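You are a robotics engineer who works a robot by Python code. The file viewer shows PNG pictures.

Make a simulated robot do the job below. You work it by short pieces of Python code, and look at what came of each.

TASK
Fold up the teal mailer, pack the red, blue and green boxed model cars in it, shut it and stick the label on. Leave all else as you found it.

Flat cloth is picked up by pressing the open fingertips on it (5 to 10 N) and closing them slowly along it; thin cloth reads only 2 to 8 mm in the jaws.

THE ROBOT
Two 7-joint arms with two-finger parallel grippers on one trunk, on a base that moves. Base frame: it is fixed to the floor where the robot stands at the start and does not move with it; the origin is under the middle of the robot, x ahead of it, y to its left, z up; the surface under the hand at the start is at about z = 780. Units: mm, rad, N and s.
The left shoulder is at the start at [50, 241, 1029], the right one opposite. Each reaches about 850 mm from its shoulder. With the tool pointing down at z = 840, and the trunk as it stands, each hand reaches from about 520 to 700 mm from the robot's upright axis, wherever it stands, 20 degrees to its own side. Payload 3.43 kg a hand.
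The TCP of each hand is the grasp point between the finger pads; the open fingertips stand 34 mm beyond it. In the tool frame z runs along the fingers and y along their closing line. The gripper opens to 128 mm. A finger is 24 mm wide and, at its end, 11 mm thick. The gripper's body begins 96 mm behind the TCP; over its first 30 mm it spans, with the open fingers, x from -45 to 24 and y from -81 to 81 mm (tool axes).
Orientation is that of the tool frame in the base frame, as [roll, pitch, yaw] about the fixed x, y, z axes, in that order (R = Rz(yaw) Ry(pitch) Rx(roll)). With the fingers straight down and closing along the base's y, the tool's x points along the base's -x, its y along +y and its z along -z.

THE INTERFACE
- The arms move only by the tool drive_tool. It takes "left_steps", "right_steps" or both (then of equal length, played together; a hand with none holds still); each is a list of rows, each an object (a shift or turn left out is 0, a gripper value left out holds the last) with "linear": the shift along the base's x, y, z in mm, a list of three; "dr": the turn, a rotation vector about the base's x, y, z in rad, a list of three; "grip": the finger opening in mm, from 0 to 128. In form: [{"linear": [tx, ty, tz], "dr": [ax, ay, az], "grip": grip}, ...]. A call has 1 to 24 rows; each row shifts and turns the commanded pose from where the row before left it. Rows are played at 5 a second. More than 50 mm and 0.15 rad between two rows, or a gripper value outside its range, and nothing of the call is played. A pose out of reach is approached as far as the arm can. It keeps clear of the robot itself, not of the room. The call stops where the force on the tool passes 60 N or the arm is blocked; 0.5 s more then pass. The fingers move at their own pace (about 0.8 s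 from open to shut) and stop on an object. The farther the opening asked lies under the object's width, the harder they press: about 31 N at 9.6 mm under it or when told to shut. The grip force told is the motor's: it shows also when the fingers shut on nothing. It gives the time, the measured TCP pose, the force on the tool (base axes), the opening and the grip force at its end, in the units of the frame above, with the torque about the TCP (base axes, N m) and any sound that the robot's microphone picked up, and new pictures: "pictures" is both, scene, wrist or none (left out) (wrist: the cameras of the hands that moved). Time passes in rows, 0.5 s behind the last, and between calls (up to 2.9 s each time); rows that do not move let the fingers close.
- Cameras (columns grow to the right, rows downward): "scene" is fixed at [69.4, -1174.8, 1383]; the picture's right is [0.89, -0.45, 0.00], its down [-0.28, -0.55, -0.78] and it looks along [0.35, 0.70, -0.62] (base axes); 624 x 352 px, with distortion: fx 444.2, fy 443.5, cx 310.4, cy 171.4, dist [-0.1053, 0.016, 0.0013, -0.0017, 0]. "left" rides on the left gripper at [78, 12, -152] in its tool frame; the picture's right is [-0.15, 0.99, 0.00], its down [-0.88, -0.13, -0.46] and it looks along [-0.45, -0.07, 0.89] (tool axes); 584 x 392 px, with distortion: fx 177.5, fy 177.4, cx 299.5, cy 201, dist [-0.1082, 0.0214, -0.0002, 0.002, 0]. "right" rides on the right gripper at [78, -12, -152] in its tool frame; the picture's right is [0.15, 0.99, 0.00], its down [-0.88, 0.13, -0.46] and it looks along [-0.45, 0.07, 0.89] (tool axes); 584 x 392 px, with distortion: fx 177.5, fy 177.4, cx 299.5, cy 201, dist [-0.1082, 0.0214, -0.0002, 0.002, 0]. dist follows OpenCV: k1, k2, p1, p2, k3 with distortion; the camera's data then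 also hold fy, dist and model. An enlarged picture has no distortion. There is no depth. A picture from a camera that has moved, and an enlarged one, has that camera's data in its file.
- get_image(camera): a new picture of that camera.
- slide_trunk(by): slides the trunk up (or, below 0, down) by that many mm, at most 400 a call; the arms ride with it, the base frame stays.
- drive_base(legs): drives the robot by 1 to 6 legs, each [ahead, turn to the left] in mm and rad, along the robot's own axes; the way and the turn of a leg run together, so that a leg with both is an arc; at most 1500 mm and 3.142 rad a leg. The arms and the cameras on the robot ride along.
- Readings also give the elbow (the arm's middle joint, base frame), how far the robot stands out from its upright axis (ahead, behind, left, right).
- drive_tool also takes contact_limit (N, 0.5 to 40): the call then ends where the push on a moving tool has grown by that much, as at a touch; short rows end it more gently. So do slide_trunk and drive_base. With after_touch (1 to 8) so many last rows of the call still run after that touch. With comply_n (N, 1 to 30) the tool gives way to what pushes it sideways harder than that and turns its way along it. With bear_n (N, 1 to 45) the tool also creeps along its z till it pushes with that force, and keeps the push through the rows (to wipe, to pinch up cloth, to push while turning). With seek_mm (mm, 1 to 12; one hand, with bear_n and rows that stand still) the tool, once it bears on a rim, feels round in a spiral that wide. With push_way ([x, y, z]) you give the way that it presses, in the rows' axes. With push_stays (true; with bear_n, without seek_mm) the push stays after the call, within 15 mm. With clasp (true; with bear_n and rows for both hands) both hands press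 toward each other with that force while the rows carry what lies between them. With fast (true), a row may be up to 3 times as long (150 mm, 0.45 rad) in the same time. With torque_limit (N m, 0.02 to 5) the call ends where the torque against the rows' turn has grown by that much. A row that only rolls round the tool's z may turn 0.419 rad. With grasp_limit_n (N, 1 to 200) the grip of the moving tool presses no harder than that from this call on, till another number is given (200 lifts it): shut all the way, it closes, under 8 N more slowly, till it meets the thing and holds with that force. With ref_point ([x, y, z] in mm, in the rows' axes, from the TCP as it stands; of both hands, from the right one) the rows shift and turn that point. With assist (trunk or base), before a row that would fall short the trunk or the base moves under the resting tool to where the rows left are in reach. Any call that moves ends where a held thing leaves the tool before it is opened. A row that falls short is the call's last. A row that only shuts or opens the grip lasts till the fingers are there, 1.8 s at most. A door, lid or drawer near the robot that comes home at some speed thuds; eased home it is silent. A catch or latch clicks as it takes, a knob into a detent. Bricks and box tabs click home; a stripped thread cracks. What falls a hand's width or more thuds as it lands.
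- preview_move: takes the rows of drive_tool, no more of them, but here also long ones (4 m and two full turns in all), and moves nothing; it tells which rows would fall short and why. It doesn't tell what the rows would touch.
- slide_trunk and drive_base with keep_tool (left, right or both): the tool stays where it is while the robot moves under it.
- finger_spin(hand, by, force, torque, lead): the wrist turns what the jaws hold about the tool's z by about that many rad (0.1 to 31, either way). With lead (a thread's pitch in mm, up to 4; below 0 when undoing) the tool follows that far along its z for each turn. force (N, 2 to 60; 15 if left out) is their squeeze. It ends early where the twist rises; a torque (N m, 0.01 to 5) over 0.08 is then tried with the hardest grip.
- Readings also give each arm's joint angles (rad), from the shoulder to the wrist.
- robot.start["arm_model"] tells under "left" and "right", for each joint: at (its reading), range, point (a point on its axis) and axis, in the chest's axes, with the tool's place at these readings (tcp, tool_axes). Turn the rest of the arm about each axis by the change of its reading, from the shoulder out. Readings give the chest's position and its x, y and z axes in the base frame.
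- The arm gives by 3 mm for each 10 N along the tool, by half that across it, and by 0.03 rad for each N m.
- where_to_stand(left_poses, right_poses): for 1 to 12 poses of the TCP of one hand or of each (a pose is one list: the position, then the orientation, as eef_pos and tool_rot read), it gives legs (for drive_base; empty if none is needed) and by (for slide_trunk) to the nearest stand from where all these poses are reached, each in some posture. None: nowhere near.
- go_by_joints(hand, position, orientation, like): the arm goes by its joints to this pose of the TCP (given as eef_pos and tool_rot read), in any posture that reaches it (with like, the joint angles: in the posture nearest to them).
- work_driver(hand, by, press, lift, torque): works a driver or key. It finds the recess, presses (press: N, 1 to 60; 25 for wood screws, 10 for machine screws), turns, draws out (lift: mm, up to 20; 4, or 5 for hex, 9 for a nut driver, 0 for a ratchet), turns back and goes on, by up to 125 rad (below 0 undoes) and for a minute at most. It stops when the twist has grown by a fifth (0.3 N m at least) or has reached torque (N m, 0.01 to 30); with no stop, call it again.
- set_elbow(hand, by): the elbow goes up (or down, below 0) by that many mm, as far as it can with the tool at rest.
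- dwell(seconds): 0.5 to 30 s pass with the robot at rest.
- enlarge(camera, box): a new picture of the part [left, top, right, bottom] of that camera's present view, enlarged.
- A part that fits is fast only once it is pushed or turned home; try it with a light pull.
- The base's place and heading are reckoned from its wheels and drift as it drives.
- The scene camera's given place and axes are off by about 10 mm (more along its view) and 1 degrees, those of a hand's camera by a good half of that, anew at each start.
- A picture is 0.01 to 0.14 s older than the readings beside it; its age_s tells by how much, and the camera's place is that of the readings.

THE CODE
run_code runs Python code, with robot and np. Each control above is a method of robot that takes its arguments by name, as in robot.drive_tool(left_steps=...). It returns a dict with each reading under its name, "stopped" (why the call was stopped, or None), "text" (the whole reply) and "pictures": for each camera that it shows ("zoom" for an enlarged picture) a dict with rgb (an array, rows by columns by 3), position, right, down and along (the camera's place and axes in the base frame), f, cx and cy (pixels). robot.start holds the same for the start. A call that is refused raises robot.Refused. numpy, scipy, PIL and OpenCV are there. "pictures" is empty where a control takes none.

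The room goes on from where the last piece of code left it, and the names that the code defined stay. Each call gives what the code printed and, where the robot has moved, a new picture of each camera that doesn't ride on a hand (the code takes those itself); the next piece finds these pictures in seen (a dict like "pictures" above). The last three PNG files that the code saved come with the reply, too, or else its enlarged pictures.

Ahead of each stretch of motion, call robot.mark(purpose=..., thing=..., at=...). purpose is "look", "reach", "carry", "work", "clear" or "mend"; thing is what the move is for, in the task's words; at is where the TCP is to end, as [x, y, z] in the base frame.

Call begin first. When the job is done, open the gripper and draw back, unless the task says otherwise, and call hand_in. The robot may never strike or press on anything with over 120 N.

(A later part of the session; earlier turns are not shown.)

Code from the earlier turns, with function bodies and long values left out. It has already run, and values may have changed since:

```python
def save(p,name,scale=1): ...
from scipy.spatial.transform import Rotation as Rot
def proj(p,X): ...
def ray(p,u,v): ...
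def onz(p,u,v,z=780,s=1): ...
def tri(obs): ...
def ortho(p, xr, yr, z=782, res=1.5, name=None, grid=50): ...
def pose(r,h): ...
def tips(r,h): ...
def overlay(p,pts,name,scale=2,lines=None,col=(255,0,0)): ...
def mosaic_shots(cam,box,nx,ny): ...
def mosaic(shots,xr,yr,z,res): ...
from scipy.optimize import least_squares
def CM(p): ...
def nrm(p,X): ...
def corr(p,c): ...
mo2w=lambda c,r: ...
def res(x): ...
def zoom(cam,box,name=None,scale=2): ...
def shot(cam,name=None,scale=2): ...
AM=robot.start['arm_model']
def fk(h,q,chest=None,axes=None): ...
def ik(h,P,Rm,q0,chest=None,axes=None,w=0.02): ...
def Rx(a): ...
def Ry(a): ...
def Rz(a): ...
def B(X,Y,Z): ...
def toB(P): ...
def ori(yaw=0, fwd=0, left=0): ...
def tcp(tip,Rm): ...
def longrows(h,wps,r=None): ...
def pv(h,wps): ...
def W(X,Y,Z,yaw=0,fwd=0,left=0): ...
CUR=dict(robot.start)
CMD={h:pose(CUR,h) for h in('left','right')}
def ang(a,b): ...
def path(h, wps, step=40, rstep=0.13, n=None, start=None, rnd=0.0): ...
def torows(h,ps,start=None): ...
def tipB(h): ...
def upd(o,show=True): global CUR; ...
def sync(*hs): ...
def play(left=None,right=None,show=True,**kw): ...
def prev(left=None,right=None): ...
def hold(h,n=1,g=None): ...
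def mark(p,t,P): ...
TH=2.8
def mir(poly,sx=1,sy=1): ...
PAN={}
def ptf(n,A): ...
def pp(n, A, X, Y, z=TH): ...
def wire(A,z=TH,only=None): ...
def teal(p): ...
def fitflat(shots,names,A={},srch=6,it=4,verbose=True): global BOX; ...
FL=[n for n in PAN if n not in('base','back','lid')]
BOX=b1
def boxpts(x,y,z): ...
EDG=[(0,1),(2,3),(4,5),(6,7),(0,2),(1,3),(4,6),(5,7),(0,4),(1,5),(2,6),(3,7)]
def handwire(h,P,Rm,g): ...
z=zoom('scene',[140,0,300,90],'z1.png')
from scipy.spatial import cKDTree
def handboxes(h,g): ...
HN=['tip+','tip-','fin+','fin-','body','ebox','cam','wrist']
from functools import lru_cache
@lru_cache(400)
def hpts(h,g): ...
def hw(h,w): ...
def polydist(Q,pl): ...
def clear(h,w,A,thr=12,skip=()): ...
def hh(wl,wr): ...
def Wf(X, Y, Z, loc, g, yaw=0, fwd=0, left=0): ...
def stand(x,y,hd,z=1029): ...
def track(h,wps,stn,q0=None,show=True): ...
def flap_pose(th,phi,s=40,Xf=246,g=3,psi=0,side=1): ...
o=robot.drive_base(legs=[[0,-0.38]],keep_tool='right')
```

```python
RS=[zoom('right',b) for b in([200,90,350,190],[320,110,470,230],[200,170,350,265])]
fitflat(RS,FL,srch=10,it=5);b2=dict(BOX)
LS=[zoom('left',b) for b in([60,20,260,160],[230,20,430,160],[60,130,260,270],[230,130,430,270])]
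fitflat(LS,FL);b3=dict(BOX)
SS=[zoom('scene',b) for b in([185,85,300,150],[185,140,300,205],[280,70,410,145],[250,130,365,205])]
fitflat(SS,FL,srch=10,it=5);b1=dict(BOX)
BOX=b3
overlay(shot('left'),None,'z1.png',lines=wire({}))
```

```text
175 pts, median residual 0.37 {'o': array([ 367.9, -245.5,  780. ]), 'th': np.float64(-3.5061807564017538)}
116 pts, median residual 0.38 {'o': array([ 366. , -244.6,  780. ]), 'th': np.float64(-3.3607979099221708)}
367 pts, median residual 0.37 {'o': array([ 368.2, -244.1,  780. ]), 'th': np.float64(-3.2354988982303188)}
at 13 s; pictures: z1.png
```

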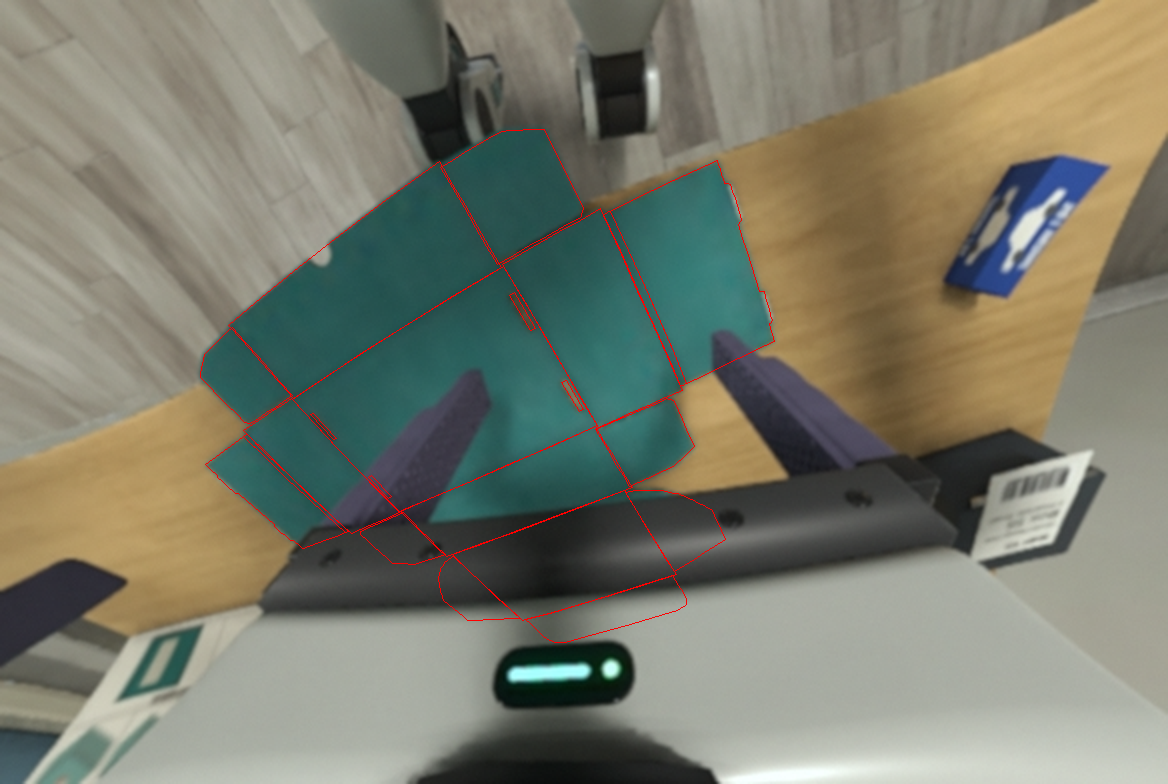

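```python
BOX={'o':np.array([367.3,-244.8,780.]),'th':-3.35}
labL=zoom('left',[455,195,575,305]);blueL=zoom('left',[455,60,575,165])
def Wg(X,Y,Z,g,yaw=0,fwd=0,left=0): return (*W(X,Y,Z,yaw,fwd,left),g)
def front_pose(al,g=110,fwd=12,left=0,Y=100,dn=10,off=0):
    a=np.radians(al);e=pp('front',{'front':al},-154.8,Y,0);f=np.radians(fwd)
    return Wf(e[0]+dn*np.sin(f)+off,Y,e[2]-dn*np.cos(f),(0,-g/2,34),g,yaw=-90,fwd=fwd,left=-left)
pr=path('right',[Wg(0,-50,60,128),Wg(15,-20,10,128)],n=12)
w0=front_pose(0,off=-6);wa=(w0[0]+[-4,0,35],w0[1],110)
pl=path('left',[wa,w0],n=12)
print([hh(a,b) for a,b in zip(pl,pr)]);print([clear('left',a,{}) for a in pl[-4:]])
prev(left=pl,right=pr)
print(max(ang(a[1],b[1]) for a,b in zip(pl[1:],pl)))
for al in(35,60,78): print(al,hh(front_pose(al,left=al/7),Wg(15,-20,3,128)),clear('left',front_pose(al,left=al/7),{'front':al}))
```

```text
[(141, 'fin-', 'fin+'), (126, 'fin-', 'fin+'), (114, 'body', 'fin+'), (102, 'ebox', 'fin+'), (90, 'ebox', 'fin+'), (86, 'ebox', 'fin+'), (82, 'ebox', 'fin+'), (70, 'ebox', 'fin+'), (66, 'ebox', 'fin+'), (64, 'fin+', 'fin+'), (56, 'fin+', 'fin+'), (52, 'fin+', 'fin+')]
[{}, {}, {}, {'base': ('tip+', 10.3), 'front': ('tip-', 5.9), 'feL': ('tip-', 9.7)}]
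12 rows: right hand would fall short: row 9, 10, 11, 12 (row 9: joint 1, 2 at its end (1 is at the shoulder); short by 21.0 mm and 0.0 rad; another posture of the arm reaches the last pose; with assist the robot looks for a place from which the rows are in reach)
Traceback (most recent call last):
  File "code20", line 12, in <module>
    prev(left=pl,right=pr)
    ~~~~^^^^^^^^^^^^^^^^^^
  File "code13", line 52, in prev
    o=robot.preview_move(**{h+'_steps':torows(h,[p[i] for i in idx]) for h,p in d.items()});print(N,'rows:',o['text']);return o['every row is in reach']
                                                                                                                              ~^^^^^^^^^^^^^^^^^^^^^^^^^
KeyError: 'every row is in reach'
at 13 s; pictures: scene, 086_zoom.png, 087_zoom.png
```

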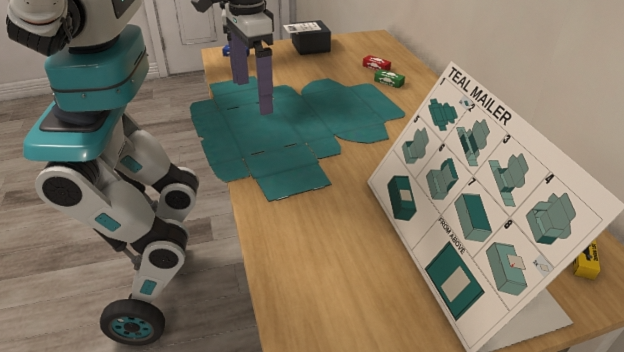

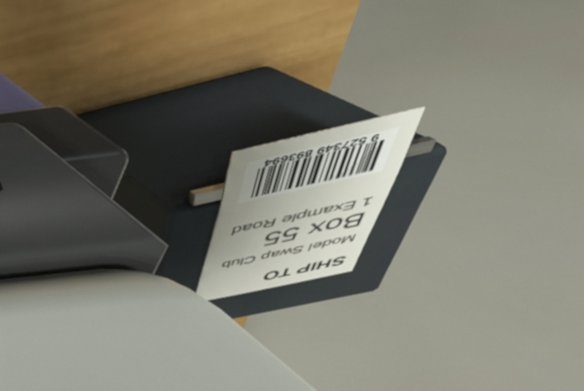

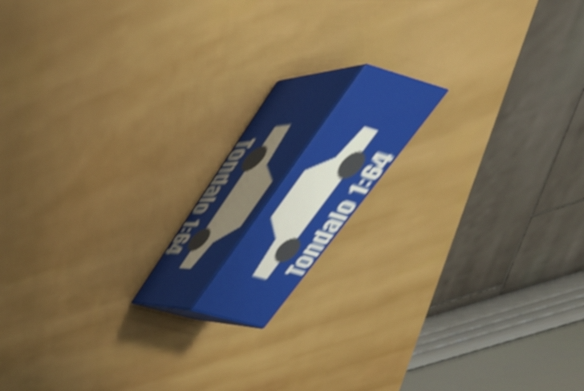

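```python
def prev(left=None,right=None):
    d={h:list(p) for h,p in(('left',left),('right',right)) if p};N=max(len(p) for p in d.values())
    for h in d: d[h]+= [d[h][-1]]*(N-len(d[h]))
    idx=range(N) if N<=24 else np.linspace(0,N-1,24).round().astype(int)
    o=robot.preview_move(**{h+'_steps':torows(h,[p[i] for i in idx]) for h,p in d.items()});print(N,'rows:',o['text']);return 'every row is in reach' in o['text']
def now(): return np.array(CUR['chest position']),np.array(CUR['chest axes'])
w=Wg(5,-45,75,128)
qn=np.array(CUR['right_joint angles'])
for q0 in([1.69,0.445,1.64,1.94,1.48,-1.52,1.63],[1.2,0.9,1.3,1.9,1.6,-1.4,1.3]):
    q=track('right',[w],now(),np.array(q0))
    for s in np.linspace(0,1,7):
        p,r,pts=fk('right',qn+(q-qn)*s,*now());print('   ',toB(p+34*r[:,2]),r[:,2].round(2),pts[3])
    qr=q
```

```text
q [2.16, -0.21, 2.55, 2.49, -0.97, -1.34, 2.98] err 150.3 1.0 elbow [ 313. -187.  156.] wrist [ 239. -343.  -90.]
    [ -48.6 -162.7  174.7] [-0. -0. -1.] [  31.7 -468.3 1318.3]
    [  -5.5 -237.6  475.7] [ 0.8 -0.3 -0.6] [-115.  -505.5 1268.2]
    [-258.8 -319.7  754.5] [ 0.8 -0.5  0.4] [-161.  -529.5 1142.7]
    [-648.6 -421.7  658.2] [-0.1 -0.7  0.7] [ -78.6 -541.1 1039. ]
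    [-692.5 -497.5  242.7] [-0.5 -0.9 -0.1] [  75.  -518.7 1039.3]
    [-339.3 -408.    -4.2] [ 0.2 -0.6 -0.8] [ 198.  -436.  1145.5]
    [ -84.  -135.    52.5] [ 0.7  0.1 -0.7] [ 220.3 -291.2 1274.8]
  q [1.14, 0.48, -0.99, 1.78, 1.24, -1.99, 0.78] err 0.0 0.0 elbow [ 311. -370. -109.] wrist [ 451. -130.    7.]
    [ -48.6 -162.7  174.7] [-0. -0. -1.] [  31.7 -468.3 1318.3]
    [-109.9 -289.4  191.7] [ 0.1 -0.  -1. ] [ -74.4 -506.5 1279.7]
    [-165.6 -332.7  145.9] [ 0.1  0.1 -1. ] [-136.8 -529.3 1194.6]
    [-167.2 -302.6   76.5] [ 0.1  0.2 -1. ] [-134.1 -539.  1093.5]
    [-118.9 -225.3   32. ] [ 0.   0.3 -0.9] [ -67.7 -534.2 1013.4]
    [ -53.  -131.7   33.2] [-0.   0.2 -1. ] [  38.9 -509.7  982.7]
    [  5. -45.  75.] [ 0.  0. -1.] [ 150.  -459.9 1009.6]
at 13 s; pictures: none, as the robot has not moved
```

```python
def ikz(h,w,ez,q0,stn=None):
    stn=stn or now();lo,hi=np.array(AM[h]['range']).T
    def f(q):
        p,r,pts=fk(h,q,*stn);return np.r_[(p-w[0])/100,Rot.from_matrix(r@w[1].T).as_rotvec()*2,(pts[3][2]-stn[0][2]-ez)/1000]
    s=least_squares(f,np.clip(q0,lo+.03,hi-.03),bounds=(lo+.02,hi-.02));return s.x,np.linalg.norm(s.fun[:6])*100,s.fun[6]*1000+ez
q=qn
for ez in range(200,-101,-40):
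    q,e,z_=ikz('right',CMD['right'],ez,q);print(ez,np.round(q,2).tolist(),round(e,1),round(z_))
print()
q=qr
for ez in range(-100,241,40):
    q,e,z_=ikz('right',w,ez,q);
    tips_=[(lambda t:toB(t[0]+34*t[1][:,2]))(fk('right',qn+(q-qn)*s,*now())).round().tolist() for s in(.25,.5,.75)]
    print(ez,np.round(q,2).tolist(),round(e,1),round(z_),tips_)
```

```text
200 [-0.59, 2.48, 0.59, 1.84, 2.25, -1.22, 0.29] 0.0 200
160 [-0.74, 2.35, 0.82, 1.84, 2.09, -1.36, 0.4] 0.0 160
120 [-0.92, 2.26, 1.08, 1.84, 1.96, -1.51, 0.47] 0.0 120
80 [-1.13, 2.21, 1.35, 1.84, 1.86, -1.64, 0.51] 0.0 82
40 [-1.13, 2.21, 1.35, 1.84, 1.86, -1.64, 0.51] 0.2 82
0 [-1.13, 2.21, 1.35, 1.84, 1.86, -1.64, 0.51] 0.4 82
-40 [-1.13, 2.21, 1.35, 1.84, 1.86, -1.64, 0.51] 0.6 81
-80 [-1.13, 2.21, 1.35, 1.84, 1.86, -1.64, 0.51] 0.8 81

-100 [1.17, 0.5, -1.03, 1.78, 1.27, -1.95, 0.8] 0.0 -100 [[-142.0, -321.0, 176.0], [-165.0, -301.0, 78.0], [-84.0, -176.0, 29.0]]
-60 [1.33, 0.56, -1.24, 1.78, 1.4, -1.81, 0.83] 0.0 -60 [[-140.0, -320.0, 178.0], [-154.0, -292.0, 82.0], [-72.0, -161.0, 38.0]]
-20 [1.49, 0.59, -1.44, 1.78, 1.52, -1.66, 0.85] 0.0 -20 [[-137.0, -320.0, 179.0], [-141.0, -282.0, 84.0], [-59.0, -142.0, 46.0]]
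20 [1.65, 0.6, -1.65, 1.78, 1.63, -1.52, 0.85] 0.0 20 [[-135.0, -320.0, 179.0], [-126.0, -269.0, 86.0], [-45.0, -119.0, 55.0]]
60 [1.81, 0.57, -1.86, 1.78, 1.74, -1.38, 0.83] 0.0 60 [[-132.0, -319.0, 178.0], [-109.0, -252.0, 87.0], [-31.0, -89.0, 63.0]]
100 [1.97, 0.52, -2.06, 1.78, 1.87, -1.23, 0.8] 0.0 100 [[-128.0, -316.0, 176.0], [-89.0, -229.0, 89.0], [-18.0, -52.0, 73.0]]
140 [2.12, 0.43, -2.27, 1.78, 2.03, -1.08, 0.73] 0.0 140 [[-122.0, -310.0, 173.0], [-66.0, -197.0, 94.0], [-10.0, -6.0, 83.0]]
180 [2.26, 0.29, -2.48, 1.78, 2.25, -0.91, 0.6] 0.0 180 [[-114.0, -298.0, 168.0], [-40.0, -150.0, 104.0], [-10.0, 54.0, 95.0]]
220 [2.3, 0.23, -2.55, 1.78, 2.34, -0.86, 0.55] 0.3 191 [[-111.0, -292.0, 167.0], [-32.0, -133.0, 109.0], [-13.0, 74.0, 99.0]]
at 13 s; pictures: none, as the robot has not moved
```

```python
def eul(Rm): return [float(a) for a in Rot.from_matrix(Rm).as_euler('xyz')]
w=Wg(8,-35,65,128)
mark('reach','teal mailer',W(15,-20,3)[0])
try:
    o=robot.go_by_joints(hand='right',position=[float(a) for a in w[0]],orientation=eul(w[1]),like=[1.65,0.6,-1.65,1.78,1.63,-1.52,0.85]);CMD['right']=w[:2];upd(o);print(CUR['right_joint angles'],CUR['right_elbow'])
    pr=path('right',[Wg(15,-20,8,128)],n=12)
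    pl=path('left',[wa,w0],n=12)
    print([hh(a,b)[0] for a,b in zip(pl,pr)]);prev(left=pl,right=pr)
except robot.Refused as e: print(e)
```

```text
t 18.3 stopped: None
  left tipB [ -0.4 159.5  86.7] F [0.2, 0.5, 0.0] M [-0.01, 0.02, 0.0] open 128.1 0.1 err [-0.1  0.1 -0.3] 0.0
  right tipB [  8.2 -35.4  64.4] F [0.2, -0.4, 0.3] M [0.0, 0.02, 0.02] open 128.0 0.1 err [ 0.2 -0.5 -0.6] 0.003
[1.583, 0.571, -1.609, 1.765, 1.574, -1.534, 0.866] [151.7, -485.2, 1124.8]
[38, 47, 45, 48, 56, 59, 58, 56, 61, 54, 54, 52]
12 rows: every row is in reach
at 18 s; pictures: scene
```

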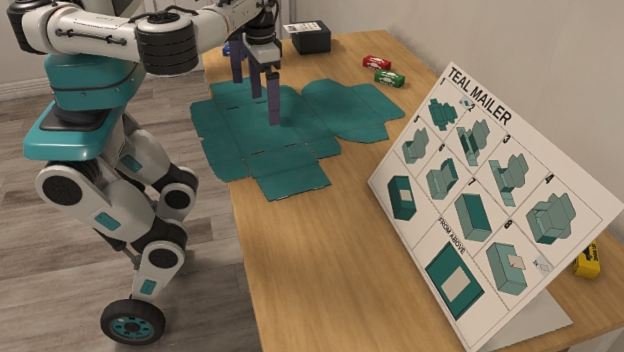

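```python
mark('reach','teal mailer front wall',w0[0])
o=play(left=pl,right=pr)
mark('work','teal mailer base',W(15,-20,3)[0])
o=play(right=path('right',[Wg(15,-20,3,128)],n=2)+[Wg(15,-20,3,128)]*2,bear_n=28,push_stays=True)
zl=shot('left');overlay(zl,None,'z1.png',lines=wire({}))
zr=shot('right');overlay(zr,None,'z2.png',lines=wire({}))
```

```text
t 21.4 stopped: None
  left tipB [-106.3   97.8    0.9] F [0.4, -0.5, 0.0] M [-0.01, -0.01, 0.01] open 110.0 0.0 err [-1.5 -2.1 -0.7] 0.004
  right tipB [ 16.9 -19.1   7.7] F [-0.6, 0.3, 0.0] M [0.01, -0.03, 0.02] open 128.0 0.1 err [ 1.9  0.6 -0.3] 0.004
  > left joints allow a turn about the tool's z of: [0.698, -5.585]
  > right joints allow a turn about the tool's z of: [2.094, -3.84]
t 22.4 stopped: None
  left tipB [-108.4   98.6    1.3] F [0.6, 0.0, -0.7] M [0.02, -0.05, -0.04] open 110.0 0.0 err [-3.5 -1.2 -0.4] 0.005
  right tipB [ 16.1 -20.    3.3] F [-6.5, -3.1, 29.5] M [-0.14, 0.31, -0.01] open 127.9 0.1 err [ 1.  -0.1  0.3] 0.003
  > left_mean force: [-0.32, -0.28, -0.18]
  > right_mean force: [-5.4, -2.66, 26.74]
  > right joints allow a turn about the tool's z of: [2.094, -3.84]
at 22 s; pictures: scene, z1.png, z2.png
```

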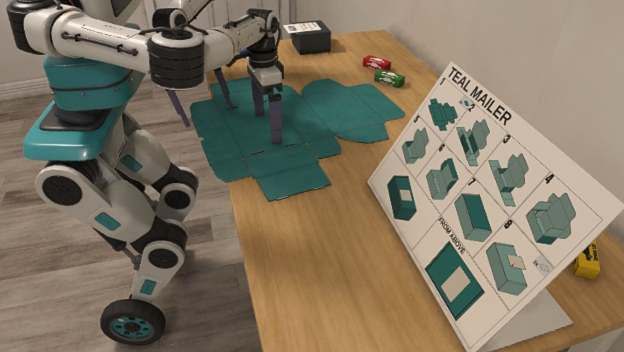

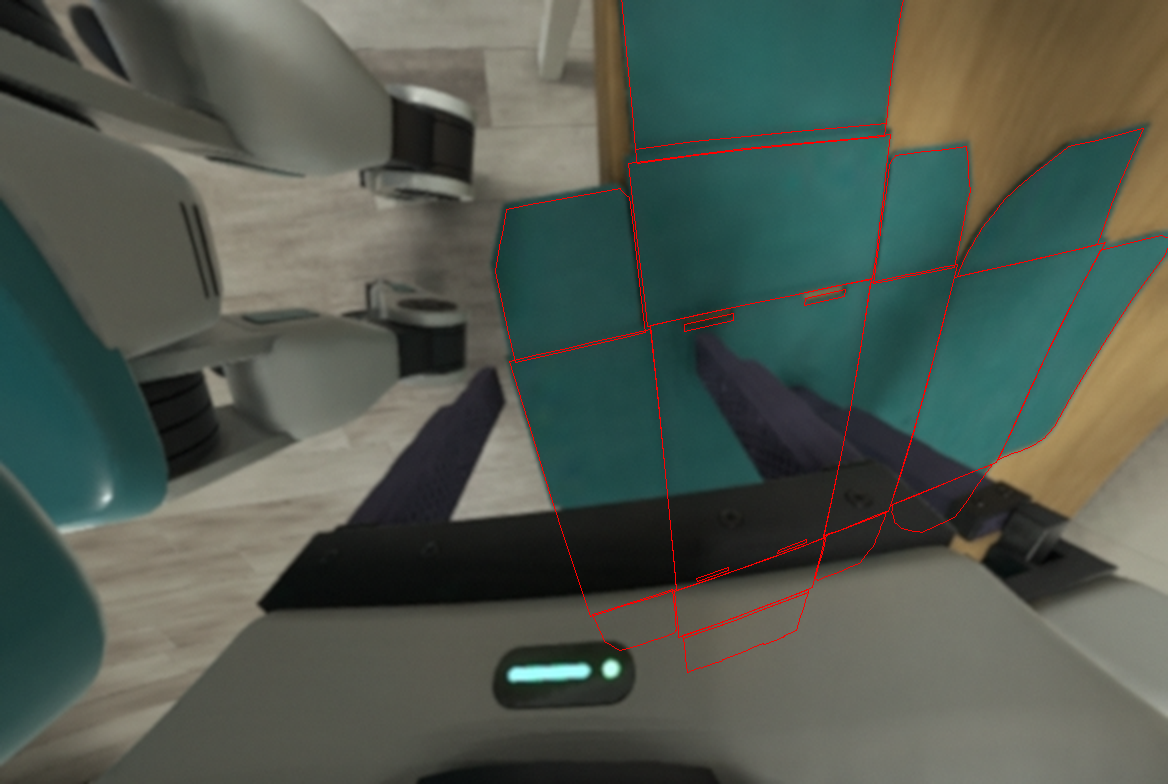

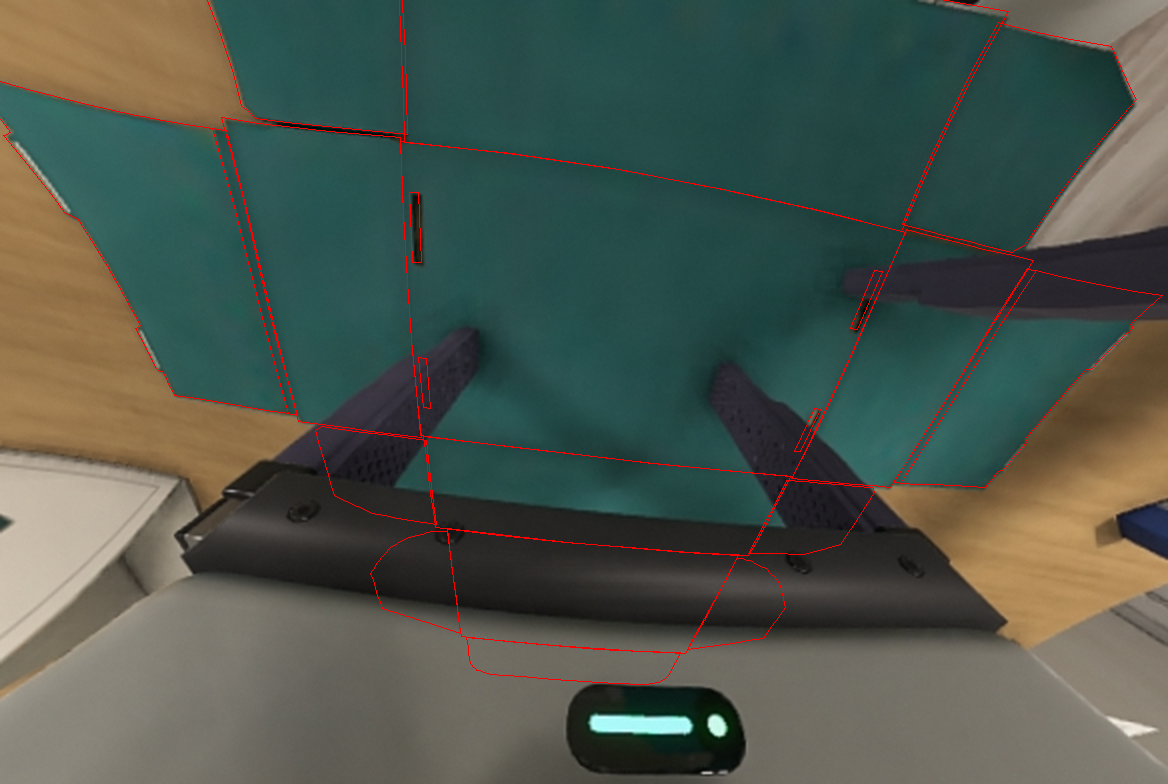

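```python
ex=Rz(BOX['th'])[:,0]
pl=path('left',[front_pose(0,off=2)],n=2);pl+=[pl[-1]]+[front_pose(a,off=2) for a in(2,6,12,19,27,35)]
mark('work','teal mailer front wall',pl[-1][0])
o=play(left=pl,bear_n=4,push_way=[float(a) for a in ex])
def looks(A,box=[150,60,360,200]):
    global zl,zr,zs
    zl=shot('left');overlay(zl,None,'z1.png',lines=wire(A))
    zr=shot('right');overlay(zr,None,'z2.png',lines=wire(A))
    zs=zoom('scene',box);overlay(zs,None,'z3.png',lines=wire(A))
looks({'front':35})
```

```text
t 24.6 stopped: None
  left tipB [-88.1 100.6  45.8] F [-2.7, 1.2, -2.9] M [-0.02, -0.01, 0.01] open 110.5 1.8 err [-4.6  0.8 -1.3] 0.007
  right tipB [ 17.8 -19.9   3.2] F [-3.6, -1.9, 28.1] M [-0.16, 0.22, -0.15] open 128.0 0.0 err [ 1.6  0.  -0.1] 0.006
  > left joints allow a turn about the tool's z of: [0.524, -5.585]
at 25 s; pictures: scene, z1.png, z2.png, z3.png
```

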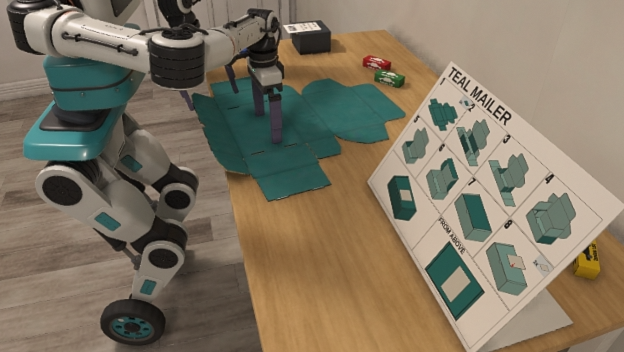

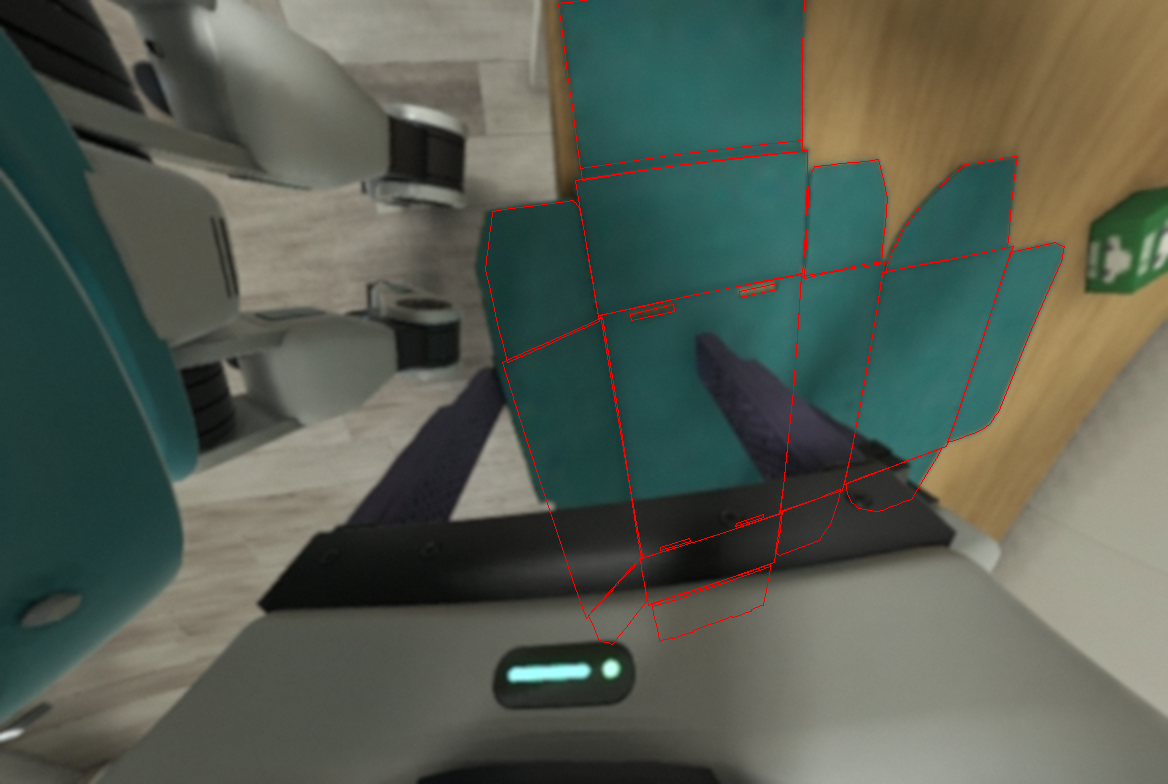

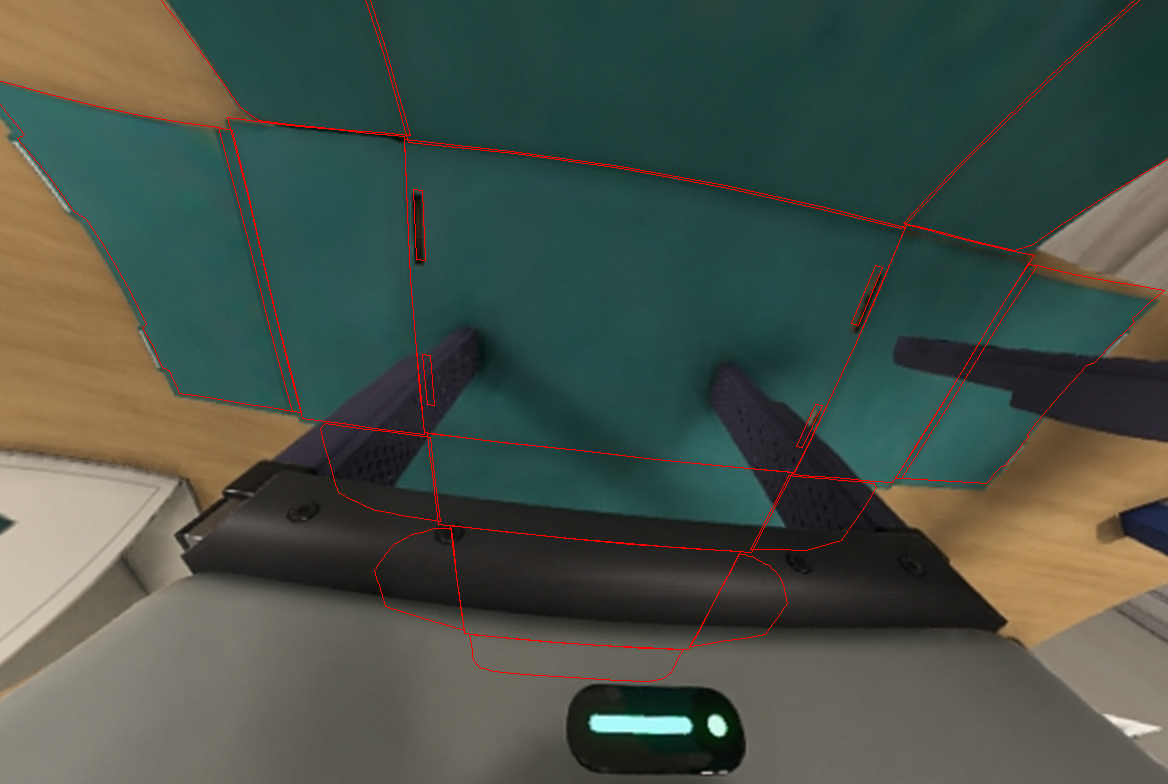

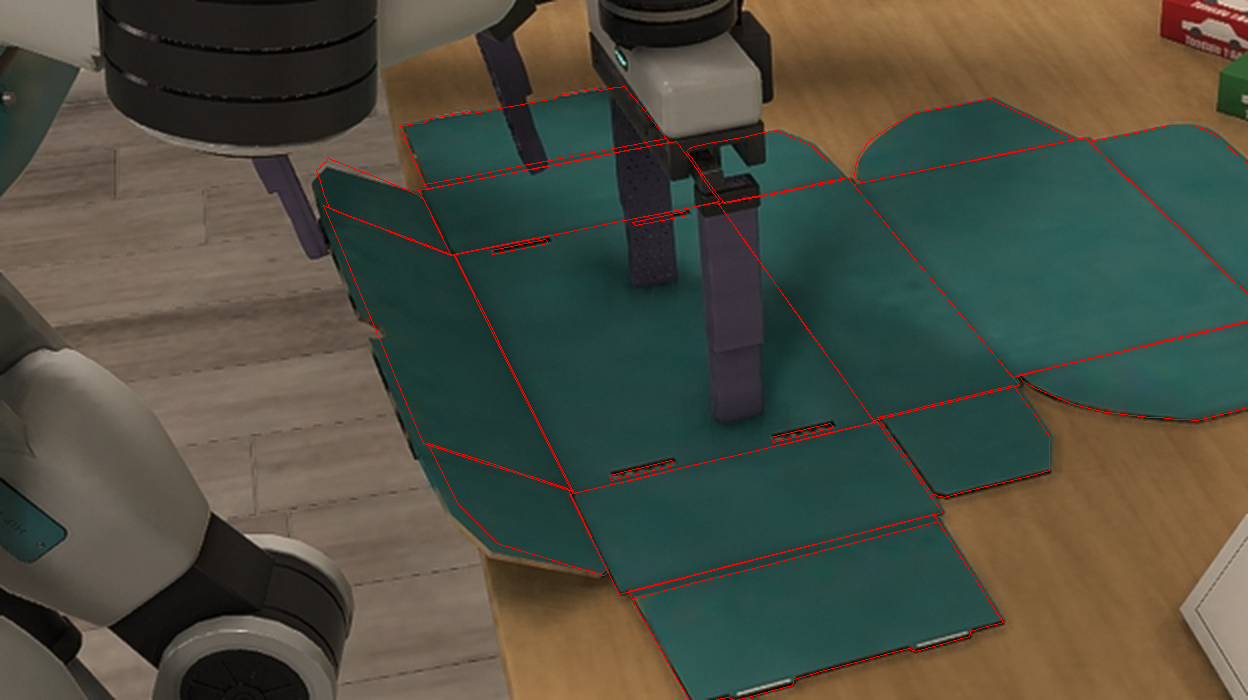

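```python
def front2(al,g=110,fwd=12,Y=100):
    if al<=78: return front_pose(al,g,fwd,0,Y)
    e=pp('front',{'front':al},-144.8,Y,0);return Wf(e[0],Y,e[2],(0,-g/2,34),g,yaw=-90,fwd=fwd)
wr=(*CMD['right'],128)
pl=[front2(a) for a in(40,50,61,72,83,94,104,112,118)]
print([hh(a,wr) for a in pl]);print(clear('right',wr,{'front':118}))
mark('work','teal mailer front wall',pl[-1][0])
o=play(left=pl+[pl[-1]]*2)
zs=zoom('scene',[150,60,360,200]);overlay(zs,None,'z1.png',lines=wire({'front':118},only=['front','feL','feR']))
pl=[front2(a) for a in(110,100,90,80)]
o=play(left=pl+[pl[-1]]*2)
zs=zoom('scene',[150,60,360,200]);overlay(zs,None,'z2.png',lines=wire({'front':80},only=['front','feL','feR']))
```

```text
[(33, 'tip+', 'fin+'), (29, 'fin+', 'fin+'), (25, 'fin+', 'fin+'), (25, 'fin+', 'fin+'), (26, 'fin+', 'fin+'), (26, 'fin+', 'fin+'), (27, 'fin+', 'fin+'), (29, 'ebox', 'body'), (25, 'ebox', 'body')]
{'base': ('tip+', 0.4), 'table': ('tip+', 3.2)}
t 26.9 stopped: None
  left tipB [ 8.8 98.9 76.6] F [-2.5, 0.1, 1.9] M [-0.04, 0.22, -0.04] open 110.5 1.3 err [ 0.1 -0.8  2.4] 0.011
  right tipB [ 17.8 -19.9   3.2] F [-4.7, -2.0, 27.9] M [-0.2, 0.23, -0.14] open 128.0 0.1 err [ 1.6  0.  -0.1] 0.006
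  > left_mean force: [-2.33, 0.1, 1.98]
  > right_mean force: [-4.02, -2.42, 27.9]
  > left joints allow a turn about the tool's z of: [0.175, -3.316]
t 28.9 stopped: None
  left tipB [-32.4 100.   81. ] F [-1.5, 0.3, 0.9] M [0.02, 0.08, -0.04] open 110.1 0.5 err [3.2 0.1 0.7] 0.01
  right tipB [ 17.9 -19.9   3.2] F [-4.5, -2.3, 27.9] M [-0.17, 0.26, -0.14] open 128.0 0.0 err [ 1.7  0.  -0.1] 0.006
  > left_mean force: [-0.79, 0.16, -0.11]
  > right_mean force: [-4.25, -2.14, 28.03]
  > left joints allow a turn about the tool's z of: [0.349, -5.585]
at 29 s; pictures: scene, z1.png, z2.png
```

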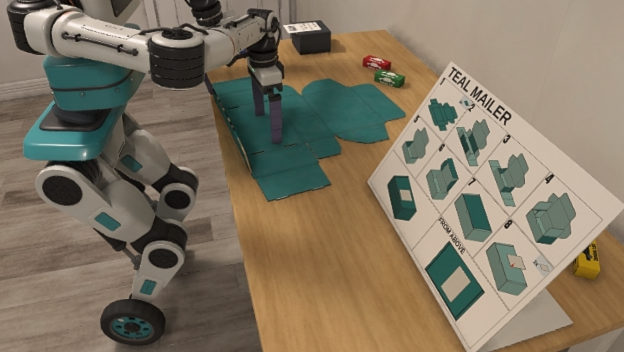

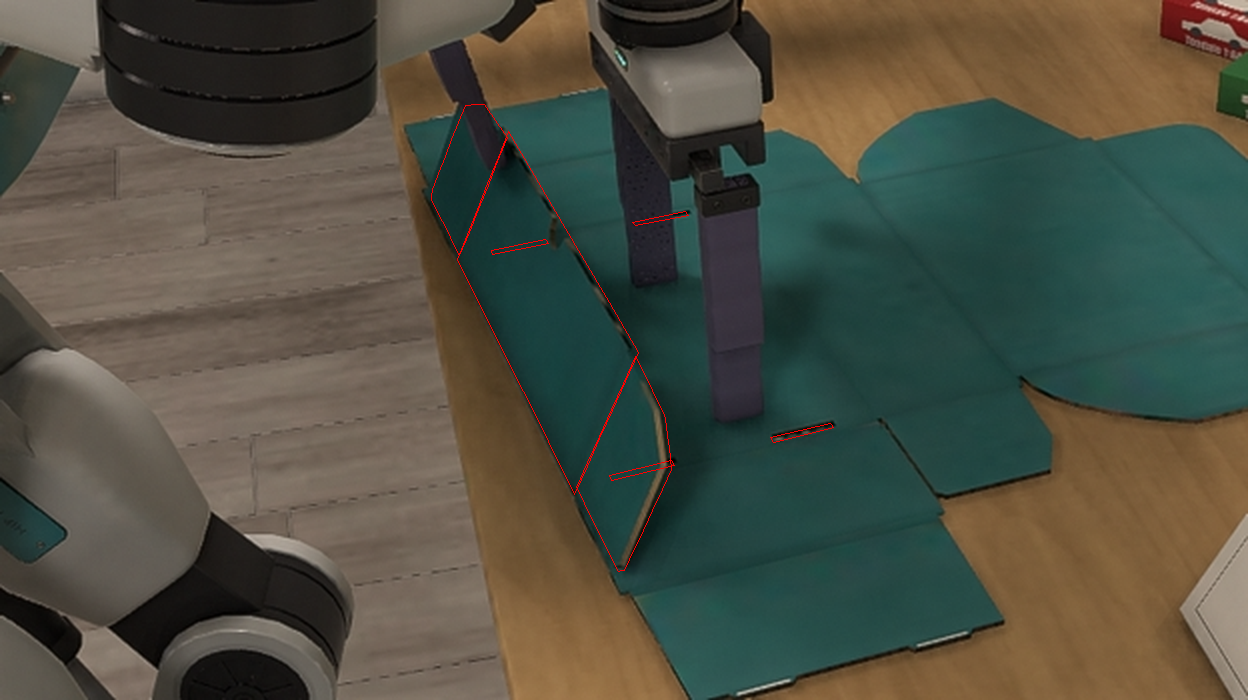

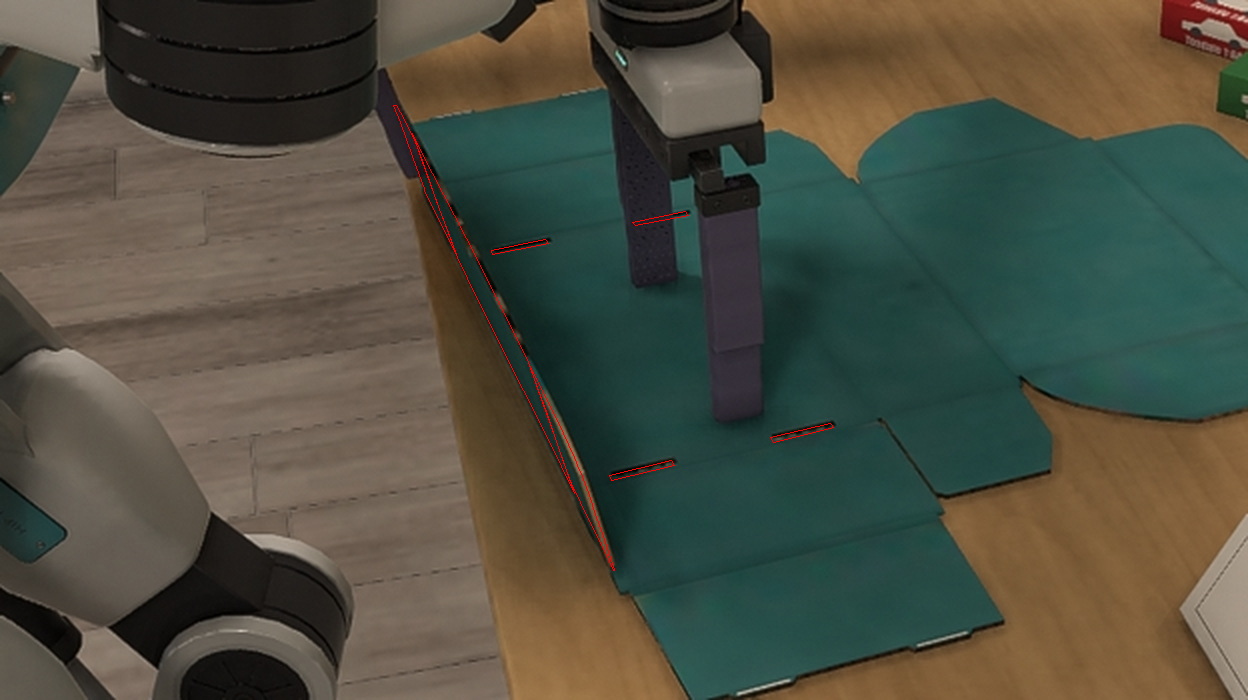

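```python
pl=[front2(a) for a in(92,106,118,128,136,142)]
print([hh(a,wr) for a in pl]);print(clear('right',wr,{'front':142}))
mark('work','teal mailer front wall',pl[-1][0])
o=play(left=pl+[pl[-1]]*3)
zs=zoom('scene',[150,60,360,200]);overlay(zs,None,'z1.png',lines=wire({'front':140},only=['front','feL','feR']))
pl=[front2(a) for a in(132,118,104,90,80)]
o=play(left=pl+[pl[-1]]*2)
zs=zoom('scene',[150,60,360,200]);overlay(zs,None,'z2.png',lines=wire({'front':90},only=['front','feL','feR']))
```

```text
[(26, 'fin+', 'fin+'), (28, 'fin+', 'fin+'), (25, 'ebox', 'body'), (18, 'ebox', 'body'), (11, 'ebox', 'body'), (9, 'ebox', 'body')]
{'base': ('tip+', 0.4), 'table': ('tip+', 3.2)}
t 30.8 stopped: None
  left tipB [32.8 96.7 59.9] F [-4.1, 0.4, 4.9] M [0.05, 0.41, -0.04] open 110.4 1.8 err [ 1.8 -3.1  3.6] 0.015
  right tipB [ 17.9 -19.9   3.2] F [-3.6, -2.6, 27.6] M [-0.14, 0.24, -0.12] open 128.0 0.2 err [ 1.7  0.  -0.1] 0.006
  > left_mean force: [-3.94, 0.29, 5.38]
  > right_mean force: [-3.45, -2.09, 27.78]
  > left joints allow a turn about the tool's z of: [0.175, -2.967]
t 32.4 stopped: None
  left tipB [-32.   98.9  81.3] F [-1.0, 0.8, 0.5] M [0.04, 0.0, 0.02] open 110.0 0.2 err [ 3.4 -1.1  0.9] 0.011
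  right tipB [ 17.9 -19.9   3.2] F [-4.4, -3.1, 27.7] M [-0.12, 0.26, -0.12] open 128.0 0.0 err [ 1.7  0.  -0.1] 0.006
  > left_mean force: [-0.24, -0.1, 0.35]
  > right_mean force: [-4.53, -2.25, 28.04]
  > left joints allow a turn about the tool's z of: [0.349, -5.585]
at 32 s; pictures: scene, z1.png, z2.png
```

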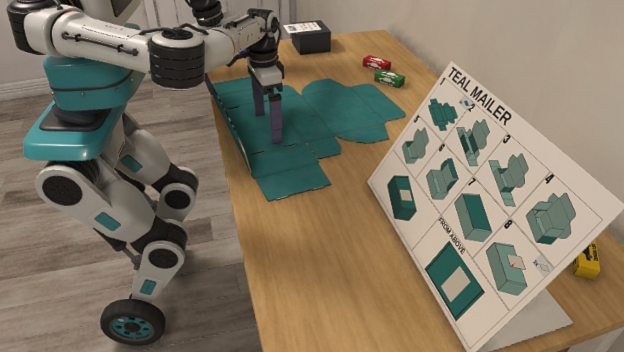

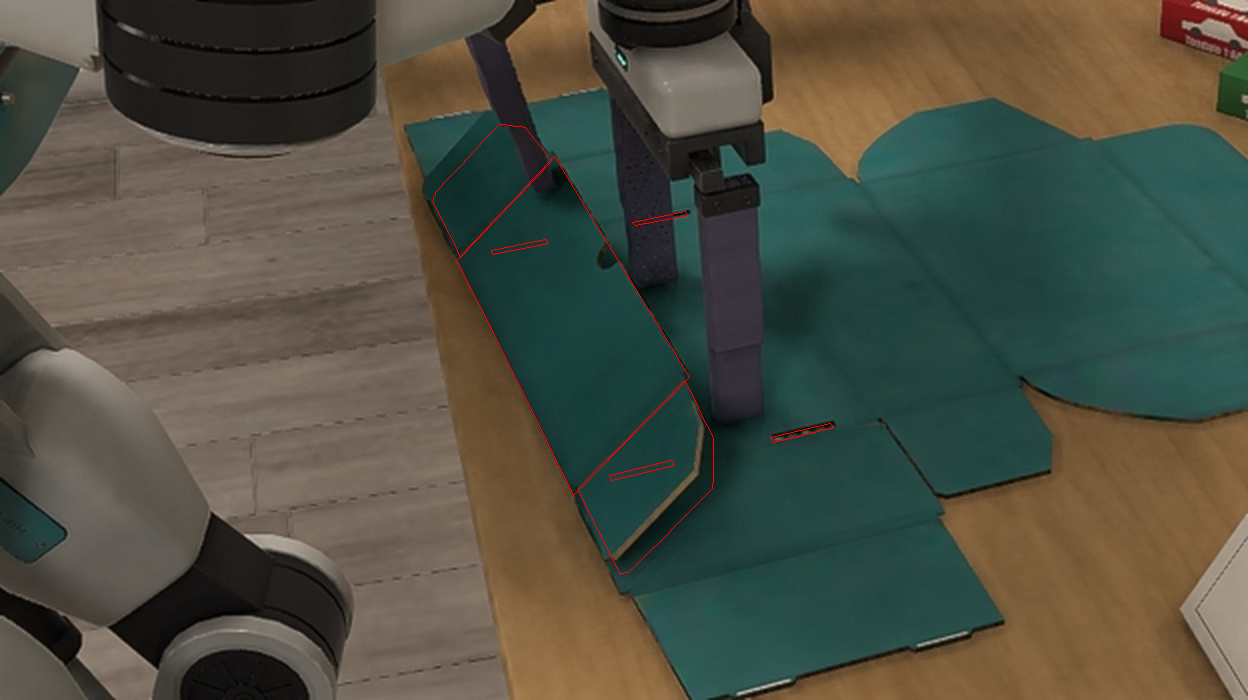

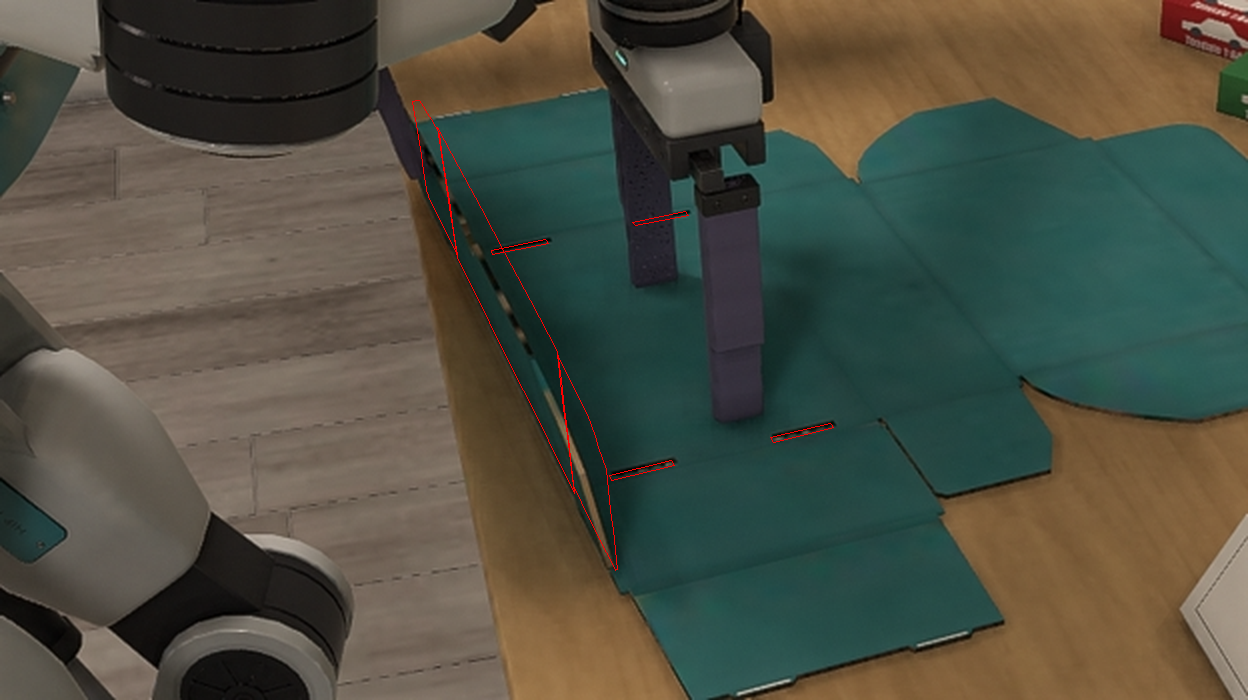

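```python
P,Rm=CMD['left']
w=Wg(-25,115,112,110,yaw=-80,fwd=8)
pl=path('left',[(P-6*ex+[0,0,10],Rm,110),(P-4*ex+[0,0,24],Rm,110),w],step=18)
mark('clear','teal mailer front wall',w[0])
o=play(left=pl)
zs=zoom('scene',[170,80,300,190]);overlay(zs,None,'z1.png',lines=wire({'front':75},only=['front','feL','feR']))
zl=shot('left');overlay(zl,None,'z2.png',lines=wire({'front':75}))
```

```text
t 33.5 stopped: None
  left tipB [-22.3 114.3 114.8] F [0.2, -0.3, 0.1] M [0.0, 0.0, -0.02] open 110.0 0.0 err [ 2.7 -0.5  2.8] 0.011
  right tipB [ 17.9 -19.9   3.2] F [-4.4, -2.1, 27.5] M [-0.13, 0.23, -0.14] open 128.0 0.1 err [ 1.7  0.  -0.1] 0.006
  > left joints allow a turn about the tool's z of: [0.349, -5.585]
at 33 s; pictures: scene, z1.png, z2.png
```

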